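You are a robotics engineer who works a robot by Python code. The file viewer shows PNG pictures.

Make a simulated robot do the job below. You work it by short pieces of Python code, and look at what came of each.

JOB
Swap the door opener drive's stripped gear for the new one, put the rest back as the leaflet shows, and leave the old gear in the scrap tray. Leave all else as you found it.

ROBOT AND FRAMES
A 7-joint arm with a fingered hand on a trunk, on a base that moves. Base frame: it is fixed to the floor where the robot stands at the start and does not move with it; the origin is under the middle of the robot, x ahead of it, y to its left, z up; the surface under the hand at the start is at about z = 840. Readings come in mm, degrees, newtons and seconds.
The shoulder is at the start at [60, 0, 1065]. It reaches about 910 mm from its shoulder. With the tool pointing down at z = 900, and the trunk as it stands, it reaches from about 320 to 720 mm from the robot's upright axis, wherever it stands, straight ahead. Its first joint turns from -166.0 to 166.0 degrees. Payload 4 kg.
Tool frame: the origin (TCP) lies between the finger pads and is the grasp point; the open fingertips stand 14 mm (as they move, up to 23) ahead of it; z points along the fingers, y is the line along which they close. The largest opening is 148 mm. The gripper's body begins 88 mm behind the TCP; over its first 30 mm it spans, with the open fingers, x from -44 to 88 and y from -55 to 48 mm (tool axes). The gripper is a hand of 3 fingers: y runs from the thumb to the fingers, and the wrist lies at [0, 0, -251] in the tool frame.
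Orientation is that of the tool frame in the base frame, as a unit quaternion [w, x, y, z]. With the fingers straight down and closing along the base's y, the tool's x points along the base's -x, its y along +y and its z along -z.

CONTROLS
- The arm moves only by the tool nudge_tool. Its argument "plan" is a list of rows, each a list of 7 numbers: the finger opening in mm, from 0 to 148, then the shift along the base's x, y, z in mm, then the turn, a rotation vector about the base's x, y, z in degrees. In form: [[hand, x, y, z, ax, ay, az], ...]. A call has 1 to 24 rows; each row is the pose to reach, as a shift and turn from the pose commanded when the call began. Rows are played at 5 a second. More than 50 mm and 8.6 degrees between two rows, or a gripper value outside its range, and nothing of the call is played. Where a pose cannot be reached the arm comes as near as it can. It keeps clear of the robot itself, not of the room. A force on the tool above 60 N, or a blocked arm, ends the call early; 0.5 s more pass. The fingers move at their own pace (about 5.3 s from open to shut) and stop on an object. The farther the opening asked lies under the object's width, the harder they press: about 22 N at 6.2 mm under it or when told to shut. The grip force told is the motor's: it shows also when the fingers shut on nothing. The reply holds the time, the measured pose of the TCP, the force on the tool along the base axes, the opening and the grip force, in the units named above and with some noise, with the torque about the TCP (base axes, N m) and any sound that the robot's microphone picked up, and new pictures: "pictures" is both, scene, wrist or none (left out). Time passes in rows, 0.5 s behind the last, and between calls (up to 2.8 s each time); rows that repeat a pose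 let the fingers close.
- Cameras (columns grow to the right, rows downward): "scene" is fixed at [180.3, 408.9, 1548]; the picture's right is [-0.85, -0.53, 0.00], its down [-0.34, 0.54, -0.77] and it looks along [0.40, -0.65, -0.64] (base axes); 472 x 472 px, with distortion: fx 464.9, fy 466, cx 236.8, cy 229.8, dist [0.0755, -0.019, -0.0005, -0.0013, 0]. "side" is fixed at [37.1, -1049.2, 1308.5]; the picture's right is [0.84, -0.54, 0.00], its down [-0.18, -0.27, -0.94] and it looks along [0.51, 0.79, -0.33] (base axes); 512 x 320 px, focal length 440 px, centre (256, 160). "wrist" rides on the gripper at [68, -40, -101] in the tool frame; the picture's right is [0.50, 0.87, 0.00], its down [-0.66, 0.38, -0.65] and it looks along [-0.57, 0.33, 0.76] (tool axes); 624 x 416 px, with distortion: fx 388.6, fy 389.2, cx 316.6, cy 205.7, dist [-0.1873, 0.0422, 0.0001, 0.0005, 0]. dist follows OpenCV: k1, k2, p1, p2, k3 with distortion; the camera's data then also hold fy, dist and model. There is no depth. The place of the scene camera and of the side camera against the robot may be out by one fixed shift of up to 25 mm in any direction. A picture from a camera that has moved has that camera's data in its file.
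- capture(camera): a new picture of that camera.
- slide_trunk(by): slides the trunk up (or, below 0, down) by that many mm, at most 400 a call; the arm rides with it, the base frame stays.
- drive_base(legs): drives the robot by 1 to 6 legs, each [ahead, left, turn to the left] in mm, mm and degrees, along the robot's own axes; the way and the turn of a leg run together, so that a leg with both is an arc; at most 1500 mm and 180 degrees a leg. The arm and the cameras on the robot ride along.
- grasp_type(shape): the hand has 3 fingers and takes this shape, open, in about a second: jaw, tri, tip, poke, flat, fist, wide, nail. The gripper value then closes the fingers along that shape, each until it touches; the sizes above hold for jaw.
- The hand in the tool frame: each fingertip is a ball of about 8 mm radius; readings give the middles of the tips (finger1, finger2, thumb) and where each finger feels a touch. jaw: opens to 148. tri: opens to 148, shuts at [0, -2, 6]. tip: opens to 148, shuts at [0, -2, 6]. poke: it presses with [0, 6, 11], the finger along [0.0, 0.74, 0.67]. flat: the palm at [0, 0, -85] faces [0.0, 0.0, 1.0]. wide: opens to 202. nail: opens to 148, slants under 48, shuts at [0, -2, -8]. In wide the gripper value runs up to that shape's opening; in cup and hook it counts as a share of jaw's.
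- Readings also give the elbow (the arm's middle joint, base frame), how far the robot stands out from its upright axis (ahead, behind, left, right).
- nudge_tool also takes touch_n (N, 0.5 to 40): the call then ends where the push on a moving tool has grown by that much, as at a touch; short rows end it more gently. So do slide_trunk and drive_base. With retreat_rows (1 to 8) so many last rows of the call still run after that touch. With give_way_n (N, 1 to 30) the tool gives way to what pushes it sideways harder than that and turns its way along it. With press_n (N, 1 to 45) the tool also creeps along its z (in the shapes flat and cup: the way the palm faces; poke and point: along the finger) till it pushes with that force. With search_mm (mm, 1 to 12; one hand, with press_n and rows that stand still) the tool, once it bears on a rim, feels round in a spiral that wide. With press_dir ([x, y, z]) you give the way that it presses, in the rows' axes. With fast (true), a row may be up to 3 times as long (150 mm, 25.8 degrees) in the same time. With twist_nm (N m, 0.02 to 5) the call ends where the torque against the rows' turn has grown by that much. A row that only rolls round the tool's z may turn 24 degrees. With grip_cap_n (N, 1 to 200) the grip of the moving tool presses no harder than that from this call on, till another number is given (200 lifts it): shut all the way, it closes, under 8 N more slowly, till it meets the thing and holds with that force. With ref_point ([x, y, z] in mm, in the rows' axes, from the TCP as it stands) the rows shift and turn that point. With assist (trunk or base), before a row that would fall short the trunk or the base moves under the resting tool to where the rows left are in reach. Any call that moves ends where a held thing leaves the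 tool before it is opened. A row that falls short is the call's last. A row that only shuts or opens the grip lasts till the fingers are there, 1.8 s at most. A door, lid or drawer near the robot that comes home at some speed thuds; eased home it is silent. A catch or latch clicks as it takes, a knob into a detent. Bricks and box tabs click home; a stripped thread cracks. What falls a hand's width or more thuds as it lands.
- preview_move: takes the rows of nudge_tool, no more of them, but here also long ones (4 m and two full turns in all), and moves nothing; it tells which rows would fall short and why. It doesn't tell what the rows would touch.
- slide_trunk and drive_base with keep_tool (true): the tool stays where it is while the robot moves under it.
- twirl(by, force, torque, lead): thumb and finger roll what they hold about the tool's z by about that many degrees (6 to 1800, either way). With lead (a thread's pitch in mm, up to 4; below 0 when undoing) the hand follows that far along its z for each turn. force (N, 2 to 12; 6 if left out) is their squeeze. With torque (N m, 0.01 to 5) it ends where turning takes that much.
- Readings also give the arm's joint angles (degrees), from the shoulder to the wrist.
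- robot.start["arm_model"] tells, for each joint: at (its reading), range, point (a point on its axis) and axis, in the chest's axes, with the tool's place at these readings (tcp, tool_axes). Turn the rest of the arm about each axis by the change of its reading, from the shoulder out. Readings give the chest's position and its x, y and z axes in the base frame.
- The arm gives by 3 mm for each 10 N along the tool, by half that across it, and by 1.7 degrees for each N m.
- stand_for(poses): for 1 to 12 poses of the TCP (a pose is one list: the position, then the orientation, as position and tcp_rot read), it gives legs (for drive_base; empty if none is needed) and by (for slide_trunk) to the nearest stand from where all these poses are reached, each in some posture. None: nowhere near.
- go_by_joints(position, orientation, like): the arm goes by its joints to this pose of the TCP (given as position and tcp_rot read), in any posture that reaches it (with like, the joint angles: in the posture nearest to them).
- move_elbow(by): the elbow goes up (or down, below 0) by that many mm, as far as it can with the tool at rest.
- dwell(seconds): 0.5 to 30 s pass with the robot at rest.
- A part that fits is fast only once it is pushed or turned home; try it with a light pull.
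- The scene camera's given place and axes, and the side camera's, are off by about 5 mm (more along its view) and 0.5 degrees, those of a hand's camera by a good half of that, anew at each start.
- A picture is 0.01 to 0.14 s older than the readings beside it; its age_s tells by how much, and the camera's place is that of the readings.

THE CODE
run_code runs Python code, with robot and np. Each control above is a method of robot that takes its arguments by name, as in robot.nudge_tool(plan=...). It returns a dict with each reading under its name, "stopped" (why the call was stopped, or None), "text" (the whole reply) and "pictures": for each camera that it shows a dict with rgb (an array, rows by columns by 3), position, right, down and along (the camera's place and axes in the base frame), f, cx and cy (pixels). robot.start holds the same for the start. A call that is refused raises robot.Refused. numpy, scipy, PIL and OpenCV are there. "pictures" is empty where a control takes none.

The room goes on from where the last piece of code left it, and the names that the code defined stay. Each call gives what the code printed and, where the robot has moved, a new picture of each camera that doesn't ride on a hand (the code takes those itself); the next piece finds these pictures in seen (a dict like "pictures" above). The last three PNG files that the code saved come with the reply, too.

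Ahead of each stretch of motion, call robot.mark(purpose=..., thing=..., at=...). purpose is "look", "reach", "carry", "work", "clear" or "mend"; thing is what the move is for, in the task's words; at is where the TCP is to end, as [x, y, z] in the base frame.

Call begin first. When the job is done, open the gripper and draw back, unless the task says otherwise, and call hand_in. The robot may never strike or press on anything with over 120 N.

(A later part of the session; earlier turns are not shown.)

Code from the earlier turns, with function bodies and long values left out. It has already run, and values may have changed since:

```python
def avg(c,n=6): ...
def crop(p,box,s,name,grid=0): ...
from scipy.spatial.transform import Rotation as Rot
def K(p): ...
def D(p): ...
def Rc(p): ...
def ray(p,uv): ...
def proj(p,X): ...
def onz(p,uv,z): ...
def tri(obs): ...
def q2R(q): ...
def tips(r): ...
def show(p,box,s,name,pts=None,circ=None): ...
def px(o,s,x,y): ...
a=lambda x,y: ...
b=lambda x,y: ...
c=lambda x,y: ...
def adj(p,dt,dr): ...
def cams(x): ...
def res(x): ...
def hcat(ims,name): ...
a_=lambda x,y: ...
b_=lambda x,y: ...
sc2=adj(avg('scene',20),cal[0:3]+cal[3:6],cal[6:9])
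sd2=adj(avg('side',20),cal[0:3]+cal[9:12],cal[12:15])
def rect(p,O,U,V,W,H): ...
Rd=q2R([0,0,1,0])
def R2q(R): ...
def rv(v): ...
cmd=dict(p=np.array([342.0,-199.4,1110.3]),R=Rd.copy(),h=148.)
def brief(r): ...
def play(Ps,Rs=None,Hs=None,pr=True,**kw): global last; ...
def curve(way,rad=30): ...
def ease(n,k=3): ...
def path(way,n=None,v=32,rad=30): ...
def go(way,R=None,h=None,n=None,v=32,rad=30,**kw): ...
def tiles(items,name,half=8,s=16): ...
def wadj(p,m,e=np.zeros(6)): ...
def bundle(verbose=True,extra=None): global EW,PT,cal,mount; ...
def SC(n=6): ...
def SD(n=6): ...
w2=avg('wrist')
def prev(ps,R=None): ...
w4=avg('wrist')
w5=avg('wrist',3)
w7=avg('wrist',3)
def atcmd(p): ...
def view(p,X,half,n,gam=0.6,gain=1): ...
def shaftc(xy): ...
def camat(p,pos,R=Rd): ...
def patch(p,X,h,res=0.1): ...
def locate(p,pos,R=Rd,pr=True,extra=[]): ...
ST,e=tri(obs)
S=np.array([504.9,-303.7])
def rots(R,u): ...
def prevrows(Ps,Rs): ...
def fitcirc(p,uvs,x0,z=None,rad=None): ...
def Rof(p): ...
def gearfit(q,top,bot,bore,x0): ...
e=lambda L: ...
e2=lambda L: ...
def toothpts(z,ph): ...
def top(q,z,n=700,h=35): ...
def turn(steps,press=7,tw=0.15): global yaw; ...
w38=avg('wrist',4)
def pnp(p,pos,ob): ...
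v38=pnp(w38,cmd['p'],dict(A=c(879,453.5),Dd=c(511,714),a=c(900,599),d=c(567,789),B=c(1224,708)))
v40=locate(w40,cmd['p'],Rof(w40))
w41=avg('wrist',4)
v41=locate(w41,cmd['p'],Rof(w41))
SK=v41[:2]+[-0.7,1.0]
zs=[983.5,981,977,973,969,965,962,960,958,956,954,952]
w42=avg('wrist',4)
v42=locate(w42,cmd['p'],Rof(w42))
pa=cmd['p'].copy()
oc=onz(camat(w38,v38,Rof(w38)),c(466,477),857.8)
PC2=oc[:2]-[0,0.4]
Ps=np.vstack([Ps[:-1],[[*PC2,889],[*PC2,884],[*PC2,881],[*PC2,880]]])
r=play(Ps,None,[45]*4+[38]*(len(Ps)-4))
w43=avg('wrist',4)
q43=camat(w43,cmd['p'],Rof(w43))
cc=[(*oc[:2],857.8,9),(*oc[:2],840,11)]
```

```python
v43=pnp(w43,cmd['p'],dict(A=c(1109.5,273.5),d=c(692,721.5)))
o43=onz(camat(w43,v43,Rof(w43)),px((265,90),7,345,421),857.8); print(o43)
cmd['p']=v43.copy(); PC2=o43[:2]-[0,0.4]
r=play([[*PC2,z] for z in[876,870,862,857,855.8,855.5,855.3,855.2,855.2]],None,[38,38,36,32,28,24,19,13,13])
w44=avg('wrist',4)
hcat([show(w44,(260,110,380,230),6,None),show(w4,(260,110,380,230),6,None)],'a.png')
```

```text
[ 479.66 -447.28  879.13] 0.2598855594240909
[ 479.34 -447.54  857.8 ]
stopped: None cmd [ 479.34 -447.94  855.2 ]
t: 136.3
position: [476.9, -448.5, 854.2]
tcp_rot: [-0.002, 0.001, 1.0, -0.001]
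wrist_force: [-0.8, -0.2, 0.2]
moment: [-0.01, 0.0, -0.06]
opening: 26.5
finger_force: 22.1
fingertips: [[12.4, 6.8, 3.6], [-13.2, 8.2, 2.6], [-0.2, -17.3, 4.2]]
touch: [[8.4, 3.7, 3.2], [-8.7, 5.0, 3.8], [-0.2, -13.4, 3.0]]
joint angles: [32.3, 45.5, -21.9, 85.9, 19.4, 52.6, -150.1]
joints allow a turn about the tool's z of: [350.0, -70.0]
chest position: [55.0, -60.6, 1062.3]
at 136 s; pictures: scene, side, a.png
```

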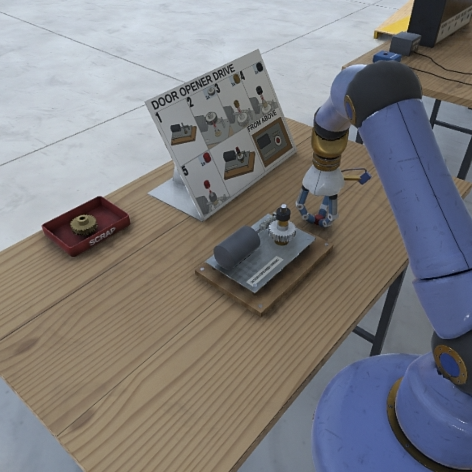

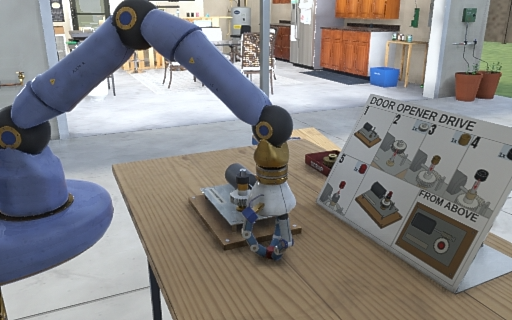

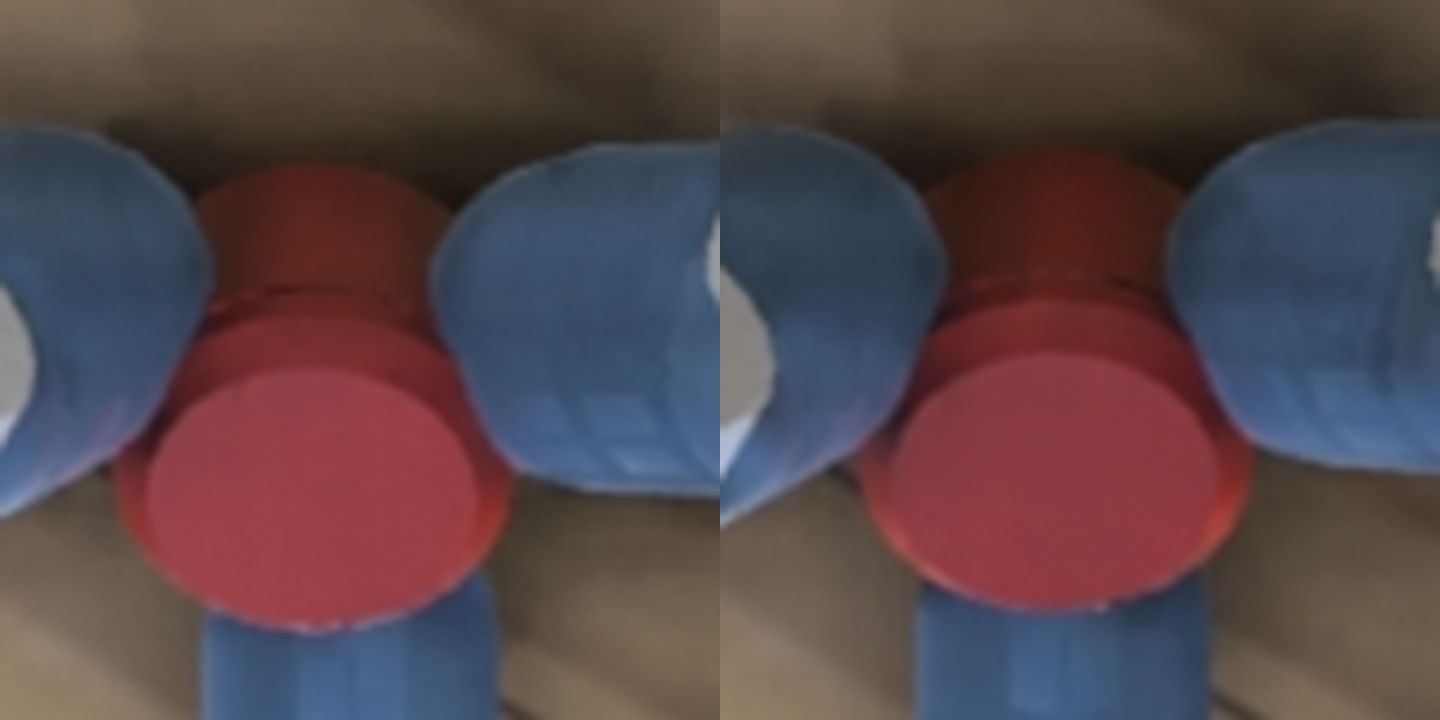

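```python
robot.mark(purpose='carry',thing='red cap',at=[504.4,-302.7,976])
SP=np.array([504.4,-302.7])
r=go([[*PC2,955],[499,-333,1025],[*SP,1020],[*SP,999]],n=15,rad=50)
w45=avg('wrist',5); v45=locate(w45,cmd['p'],Rof(w45)); print(np.degrees(Rot.from_matrix(Rof(w45)@Rd.T).as_rotvec()))
v2=locate(w2,[*S,977],Rof(w2))
hcat([show(w45,(260,100,380,230),6,None),show(w2,(260,100,380,230),6,None)],'a.png')
```

```text
stopped: None cmd [ 504.4 -302.7  999. ]
t: 139.6
position: [503.8, -301.7, 998.4]
tcp_rot: [-0.002, 0.001, 1.0, -0.001]
wrist_force: [0.1, -0.1, -0.6]
moment: [0.0, 0.01, -0.03]
opening: 26.5
finger_force: 21.8
fingertips: [[12.4, 6.8, 3.6], [-12.3, 6.8, 2.3], [0.0, -17.4, 3.9]]
touch: [[8.0, 5.2, 2.9], [-9.3, 4.8, 3.4], [0.5, -13.1, 4.1]]
joint angles: [13.1, 22.4, -24.0, 96.3, 9.8, 63.6, -129.8]
joints allow a turn about the tool's z of: [340.0, -50.0]
chest position: [55.0, -60.5, 1062.5]
[ 504.19 -302.59  999.27] +- [0.08 0.08 0.17] ['l1', 'l2', 'd', 'Dd', 'B', 'b', 'txt', 'txt2'] rms px 0.21
[ 0.1   0.34 -0.11]
[ 504.82 -303.78  977.33] +- [0.1  0.11 0.21] ['l1', 'l2', 'd', 'Dd', 'B', 'b', 'txt', 'txt2'] rms px 0.27
at 140 s; pictures: scene, side, a.png
```

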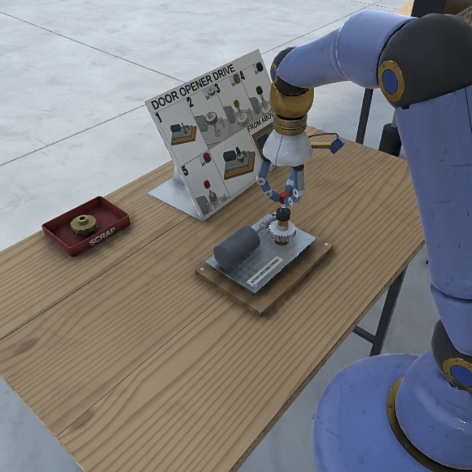

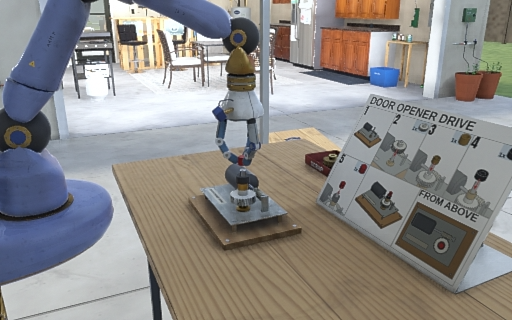

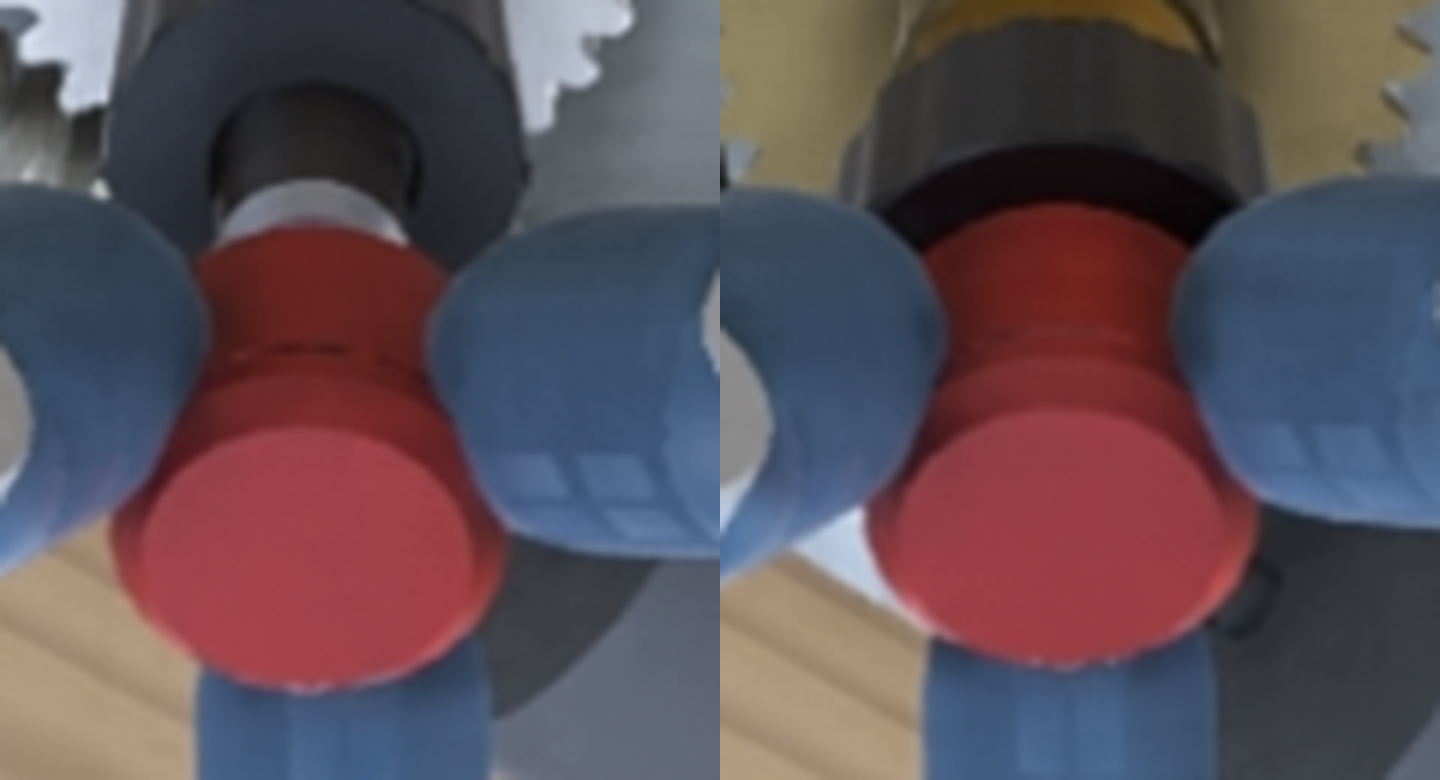

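```python
cmd['p']=v45.copy(); SP=np.array([504.0,-302.65])
zs=[996,992,989,987,985,983,981,979,977,975,973]
r=play([[*SP,z] for z in zs],touch_n=6)
if r['stopped']: cmd['p'][:2]=SP
w46=avg('wrist',4); v46=locate(w46,cmd['p'],Rof(w46))
cc=[(*ST[:2],978.8,9)]
def capcmp(w,v): hcat([show(camat(w,v,Rof(w)),(260,90,380,230),6,None,None,cc),show(camat(w2,v2,Rof(w2)),(260,90,380,230),6,None,None,cc)],'a.png')
capcmp(w46,v46)
```

```text
stopped: stopped in row 11: the force on the tool changed by as much as was asked; the commanded pose now lies on the row's line, as far along as the tool got cmd [ 502.6 -302.4  976.2]
t: 142.6
position: [502.6, -302.4, 976.2]
tcp_rot: [-0.002, 0.001, 1.0, -0.002]
wrist_force: [1.2, 1.3, 2.4]
moment: [-0.02, -0.01, -0.02]
opening: 26.5
finger_force: 21.8
fingertips: [[12.4, 6.8, 3.6], [-12.3, 6.8, 2.3], [0.3, -17.4, 4.1]]
touch: [[7.7, 6.0, 3.1], [-8.9, 4.8, 2.6], [0.1, -13.0, 4.2]]
joint angles: [13.7, 23.9, -23.3, 98.5, 10.5, 59.9, -130.4]
joints allow a turn about the tool's z of: [340.0, -50.0]
chest position: [54.9, -60.4, 1062.5]
stopped in row 11: the force on the tool changed by as much as was asked; the commanded pose now lies on the row's line, as far along as the tool got
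[ 503.96 -303.15  976.4 ] +- [0.07 0.09 0.16] ['l1', 'l2', 'd', 'Dd', 'B', 'b', 'txt', 'txt2', 'ps'] rms px 0.15
at 143 s; pictures: scene, side, a.png
```

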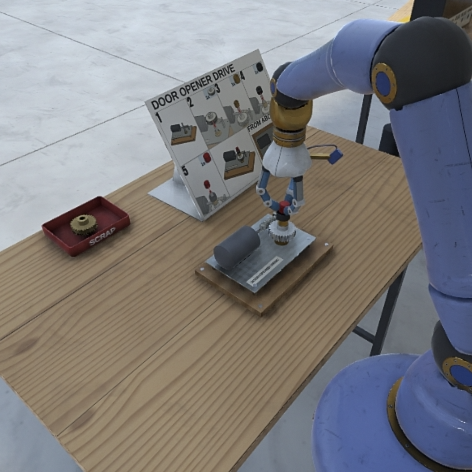

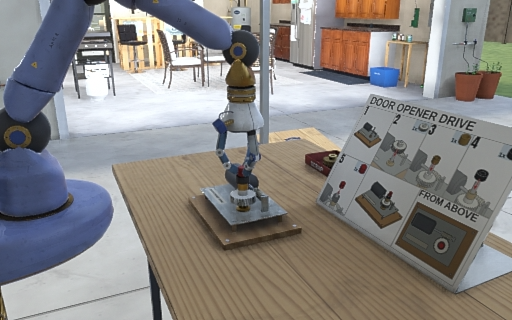

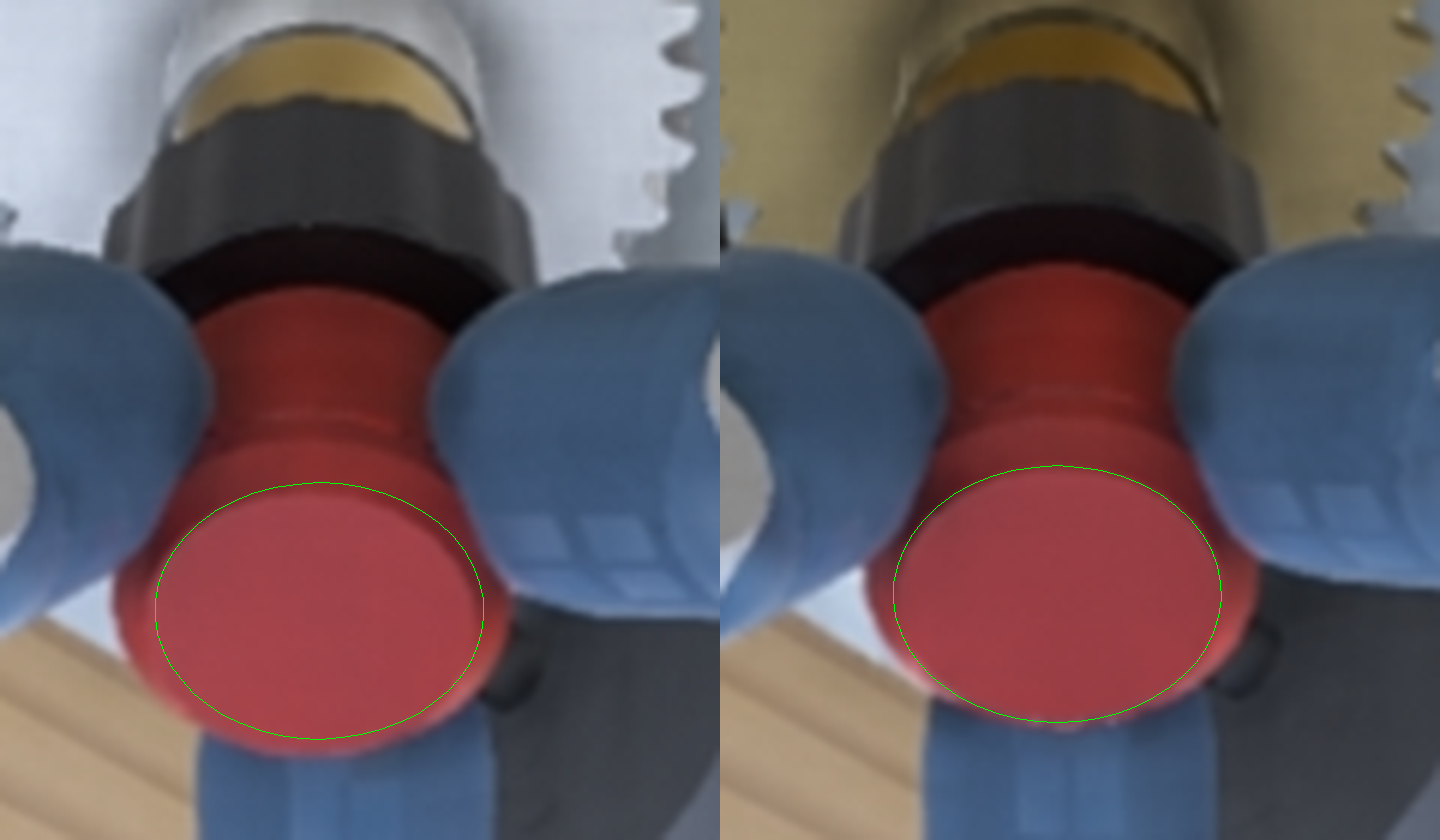

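```python
cmd['p']=v46.copy(); pp=v46+[0.2,0.3,0]
robot.mark(purpose='work',thing='red cap',at=[*pp[:2],975])
r=play([pp]*6,press_n=20)
w47=avg('wrist',4); v47=locate(w47,cmd['p'],Rof(w47)); capcmp(w47,v47)
```

```text
stopped: None cmd [ 504.  -302.5  972.8]
t: 144.0
position: [504.0, -302.5, 972.8]
tcp_rot: [0.001, 0.001, 1.0, -0.004]
wrist_force: [-0.2, 0.8, 19.9]
mean force: [0.47, 1.57, 16.11]
moment: [-0.05, -0.01, -0.01]
opening: 27.3
finger_force: 21.9
fingertips: [[12.4, 6.8, 3.6], [-13.3, 7.5, 2.3], [0.3, -17.4, 4.1]]
touch: [[7.5, 4.6, 2.5], [-9.0, 5.5, 2.1], [-0.1, -12.1, 3.0]]
joint angles: [13.8, 24.1, -23.1, 98.9, 10.6, 59.0, -130.5]
joints allow a turn about the tool's z of: [340.0, -50.0]
chest position: [54.2, -59.4, 1063.5]
heard: snap
[ 503.99 -302.82  973.06] +- [0.09 0.1  0.18] ['l1', 'l2', 'd', 'Dd', 'B', 'b', 'txt', 'txt2', 'ps'] rms px 0.31
at 144 s; pictures: scene, side, a.png
```

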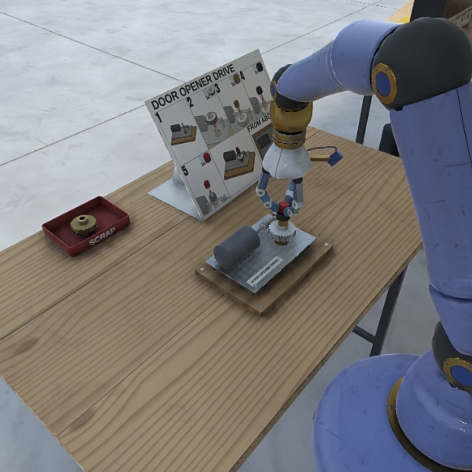

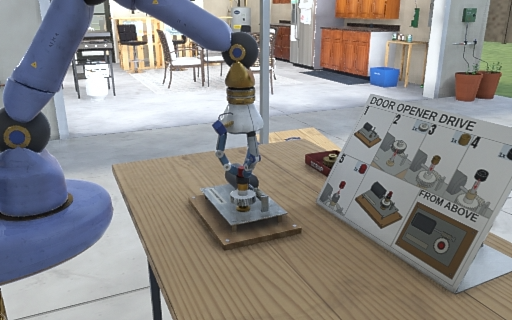

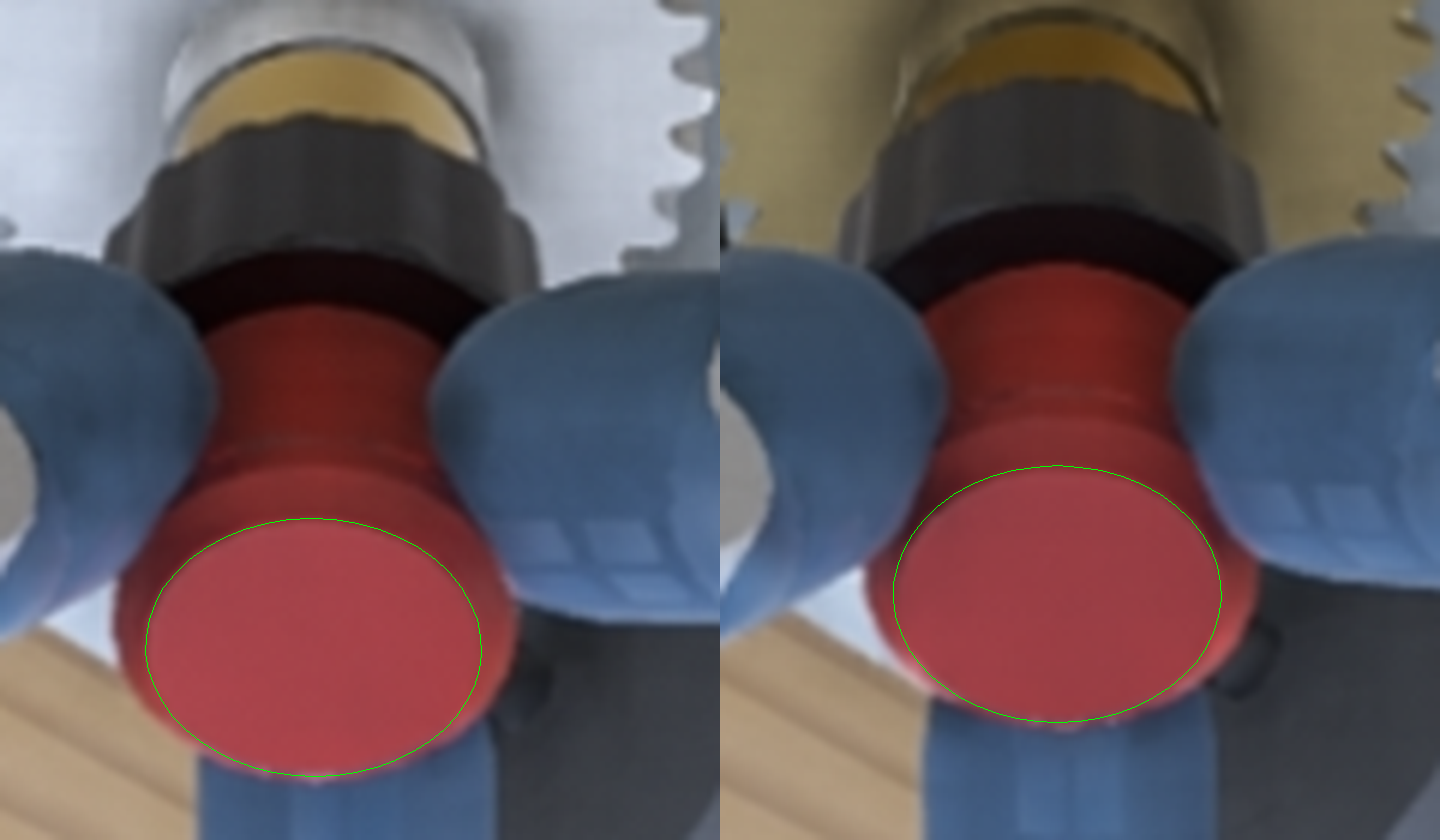

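```python
pp=cmd['p'].copy()
r=play([pp+[0,0,z] for z in(2,4,5)])
if r['wrist_force'][2]>-1.5:
    pp=cmd['p'].copy(); F=r['wrist_force'][2]; dzz=min((F+3)*0.36,5)
    r=play([pp+[0,0,dzz*t] for t in(.35,.7,1,1)])
w48=avg('wrist',4); v48=locate(w48,r['position'],Rof(w48)); capcmp(w48,v48)
```

```text
stopped: None cmd [ 504.  -302.5  977.8]
t: 144.8
position: [503.0, -301.9, 974.0]
tcp_rot: [0.0, 0.001, 1.0, -0.003]
wrist_force: [1.7, 1.4, 8.7]
moment: [-0.02, 0.0, 0.04]
opening: 27.3
finger_force: 21.8
fingertips: [[12.4, 6.8, 3.6], [-13.0, 7.1, 3.3], [0.3, -17.4, 4.1]]
touch: [[7.6, 5.7, 3.5], [-8.7, 5.2, 3.1], [0.3, -11.8, 4.5]]
joint angles: [13.8, 23.9, -23.1, 98.8, 10.5, 59.4, -130.5]
joints allow a turn about the tool's z of: [340.0, -50.0]
chest position: [54.8, -59.8, 1064.4]
stopped: None cmd [ 504.   -302.5   982.01]
t: 145.6
position: [502.7, -301.1, 975.0]
tcp_rot: [-0.002, 0.001, 1.0, -0.001]
wrist_force: [0.7, 1.3, 1.4]
moment: [-0.03, -0.01, -0.02]
opening: 27.2
finger_force: 21.7
fingertips: [[12.4, 6.8, 3.6], [-13.0, 7.1, 3.3], [0.3, -17.4, 4.1]]
touch: [[8.5, 4.3, 2.3], [-8.8, 5.2, 3.4], [0.0, -11.8, 3.7]]
joint angles: [13.8, 23.9, -23.1, 98.6, 10.4, 59.7, -130.3]
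joints allow a turn about the tool's z of: [340.0, -50.0]
chest position: [54.9, -60.1, 1064.5]
[ 503.99 -302.82  974.92] +- [0.08 0.1  0.18] ['l1', 'l2', 'd', 'Dd', 'B', 'b', 'txt', 'txt2', 'ps'] rms px 0.19
at 146 s; pictures: scene, side, a.png
```

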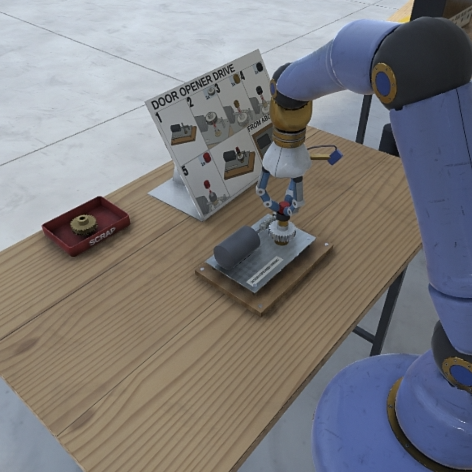

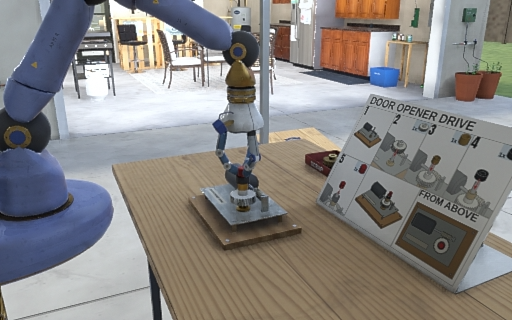

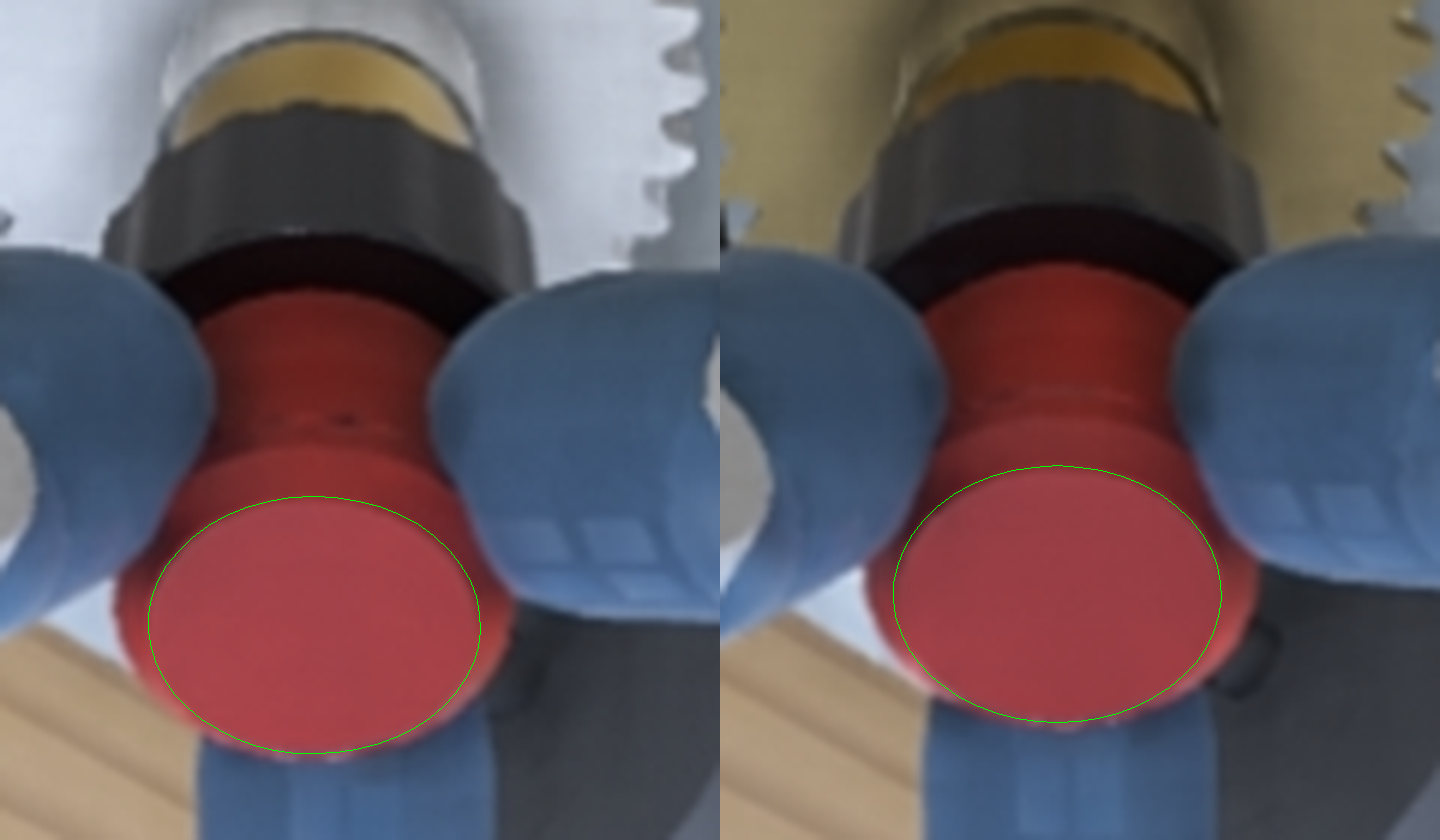

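```python
pp=cmd['p'].copy()
r=play([pp+[0,0,z] for z in(1.2,2.5,2.5,2.5)])
w49=avg('wrist',4); v49=locate(w49,r['position'],Rof(w49)); capcmp(w49,v49)
```

```text
stopped: None cmd [ 504.   -302.5   984.51]
t: 146.5
position: [502.8, -301.0, 975.4]
tcp_rot: [-0.002, 0.001, 1.0, -0.001]
wrist_force: [-0.2, 0.2, -2.3]
mean force: [-0.1, 0.22, -2.0]
moment: [-0.06, 0.01, 0.01]
opening: 26.8
finger_force: 22.2
fingertips: [[12.4, 6.8, 3.6], [-13.0, 7.1, 3.3], [0.3, -17.4, 4.1]]
touch: [[7.3, 5.8, 2.8], [-9.7, 5.0, 3.5], [-0.7, -12.6, 4.1]]
joint angles: [13.8, 23.9, -23.1, 98.6, 10.4, 59.8, -130.3]
joints allow a turn about the tool's z of: [340.0, -50.0]
chest position: [55.1, -60.2, 1064.5]
[ 504.11 -302.72  975.36] +- [0.08 0.1  0.17] ['l1', 'l2', 'd', 'Dd', 'B', 'b', 'txt', 'txt2', 'ps'] rms px 0.18
at 147 s; pictures: scene, side, a.png
```

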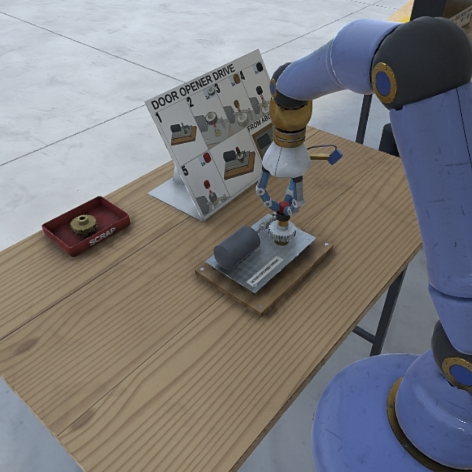

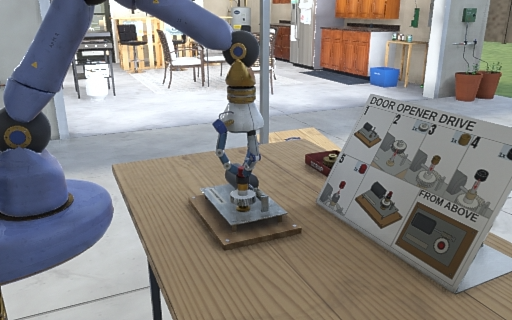

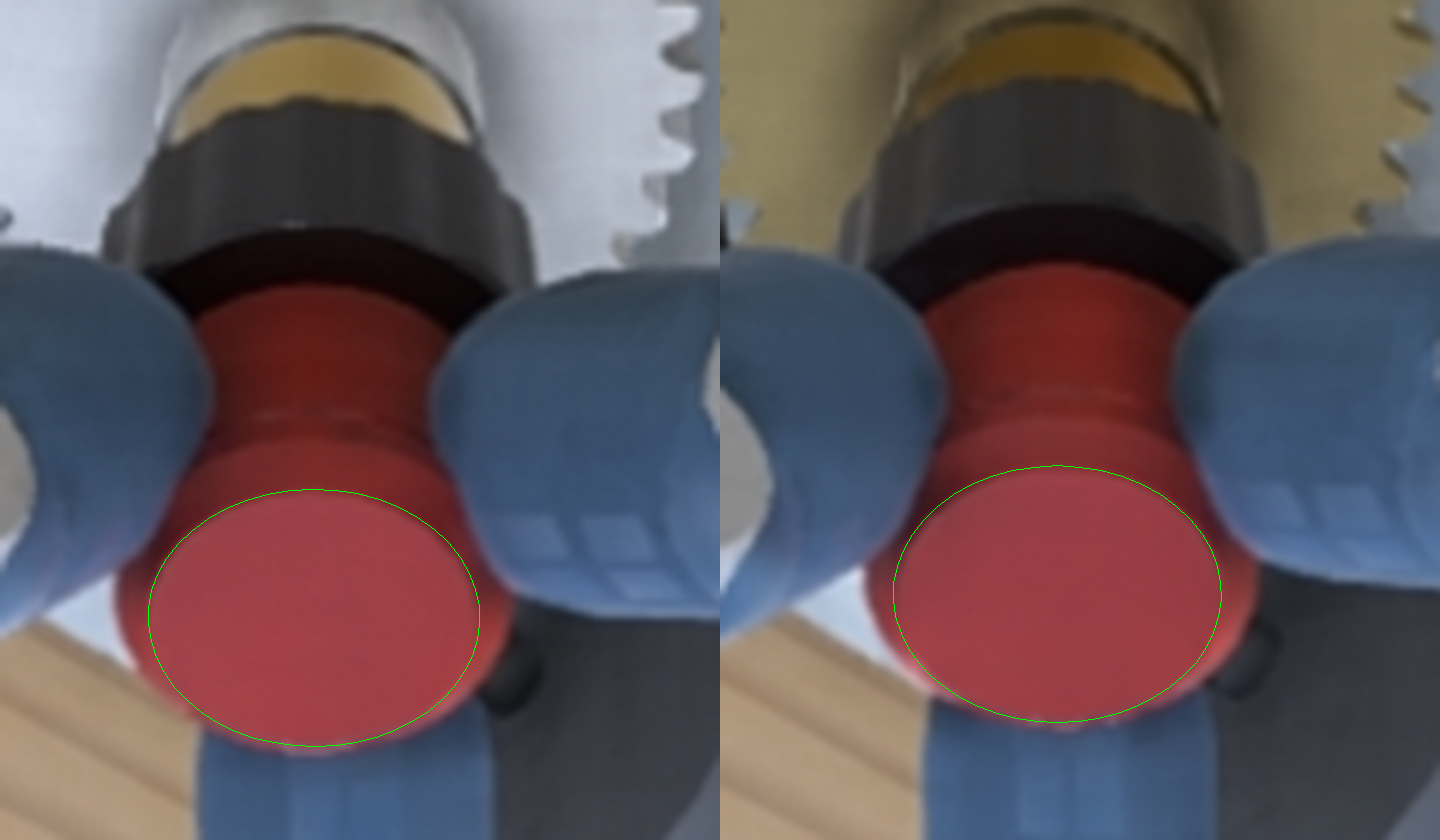

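```python
cmd['p']=v49+[0,0,1]; pa=cmd['p'].copy()
END=[430,-270,1120]
robot.mark(purpose='clear',thing='red cap',at=END)
Ps,u=path([pa+[0,0,70],END],n=14,rad=40)
r=play(np.vstack([[pa,pa,pa],Ps]),None,[26,34,42]+[148]*14)
w50=avg('wrist',5); cE=SC(10); sE=SD(10)
show(w50,(0,0,624,416),2,'a.png')
hcat([crop(sd2,(215,155,275,220),11,None),crop(sE,(215,155,275,220),11,None)],'b.png')
hcat([crop(sc2,(20,30,400,410),1.9,None),crop(cE,(20,30,400,410),1.9,None)],'c.png')
```

```text
stopped: None cmd [ 430. -270. 1120.]
t: 151.1
position: [429.8, -270.1, 1121.1]
tcp_rot: [-0.001, 0.001, 1.0, 0.0]
wrist_force: [0.8, 0.2, -0.2]
moment: [0.02, 0.02, 0.0]
opening: 146.8
finger_force: 0.0
fingertips: [[70.9, 40.3, 5.7], [-70.8, 41.0, 5.9], [0.1, -80.9, 5.6]]
joint angles: [11.1, 3.2, -23.6, 98.2, 1.2, 78.9, -124.8]
joints allow a turn about the tool's z of: [300.0, -40.0]
chest position: [54.9, -60.1, 1064.5]
at 151 s; pictures: scene, side, a.png, b.png, c.png
```

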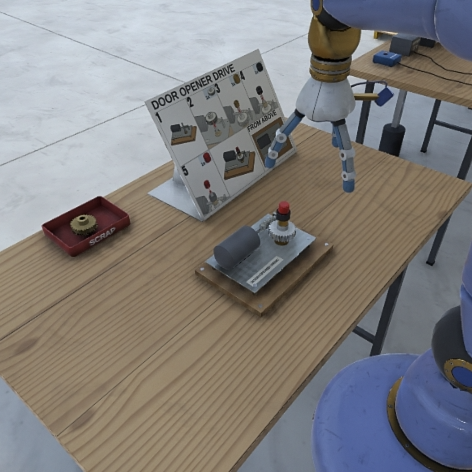

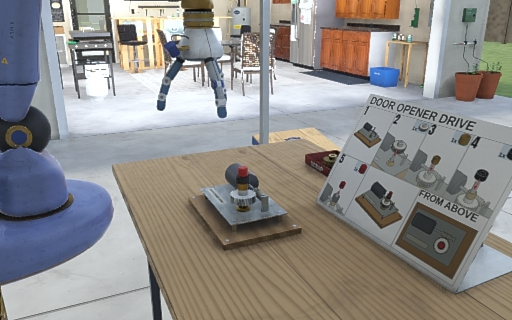

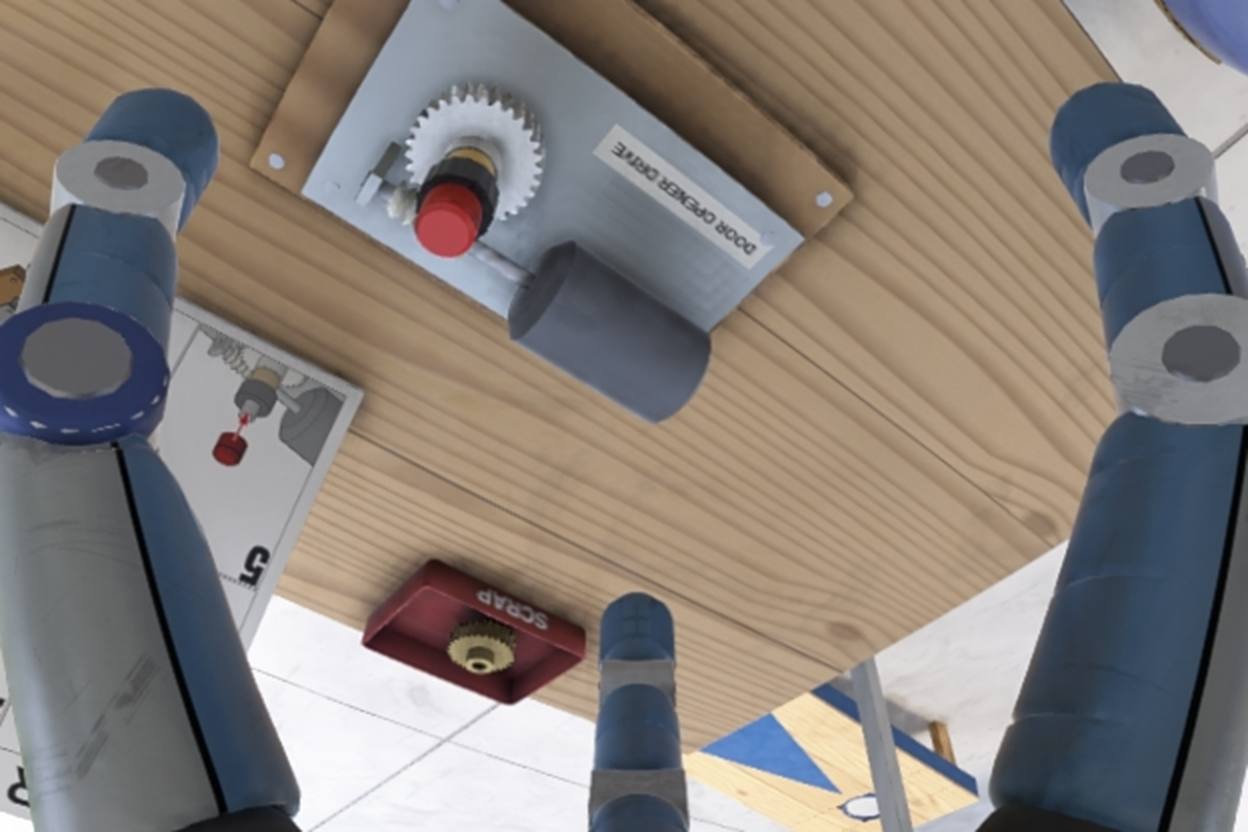

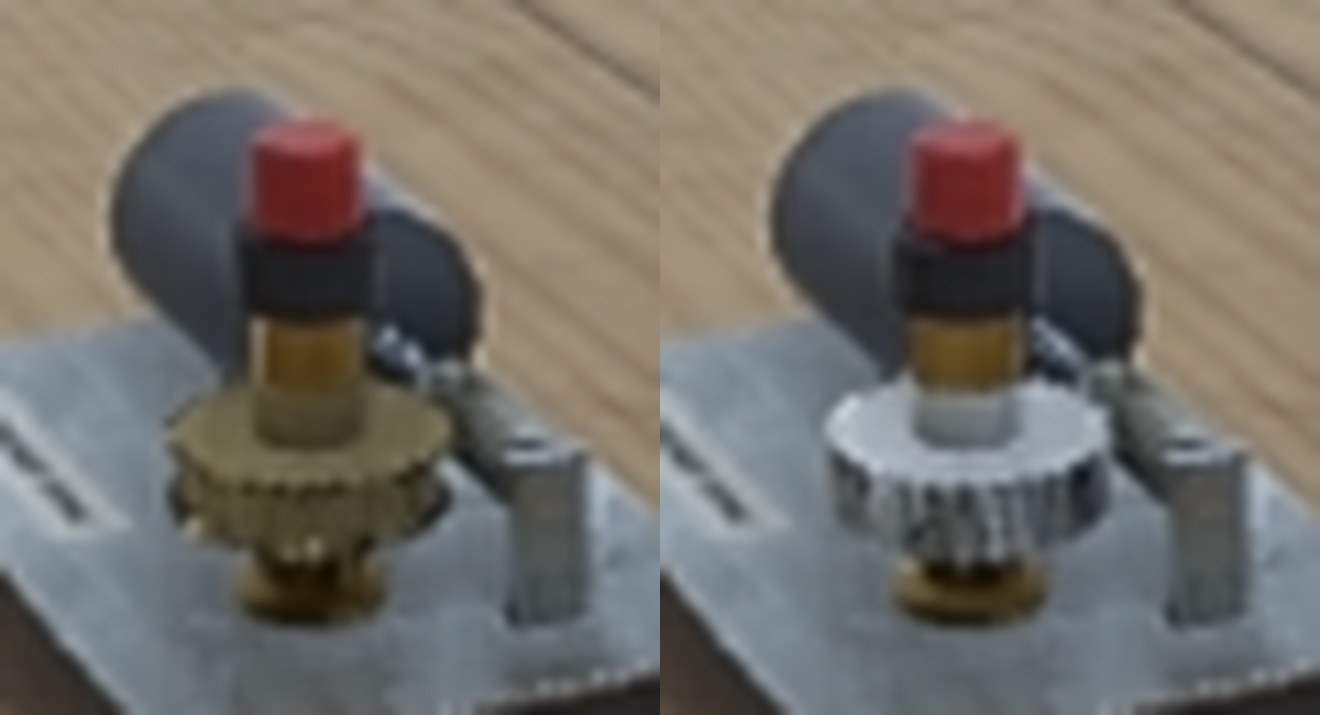

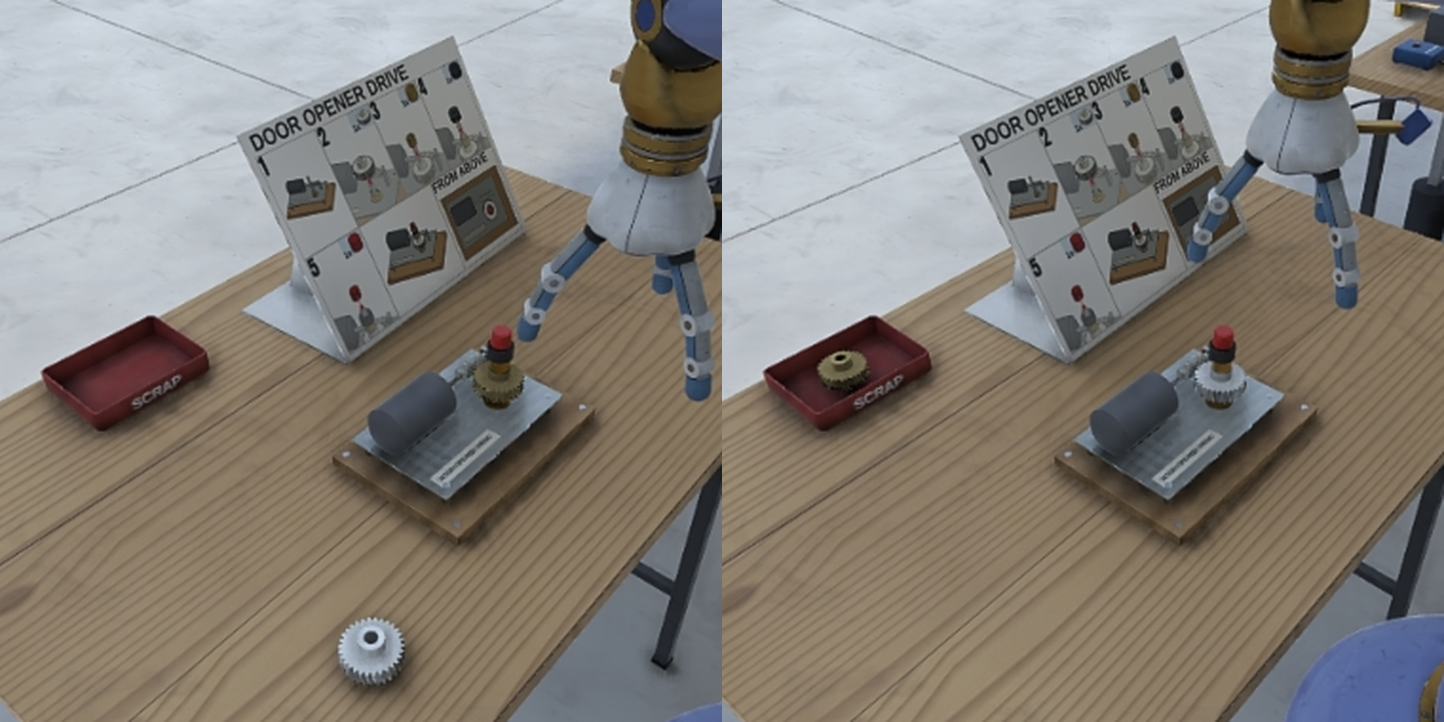

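Request:
hand_in()

```text
Handed in.
```

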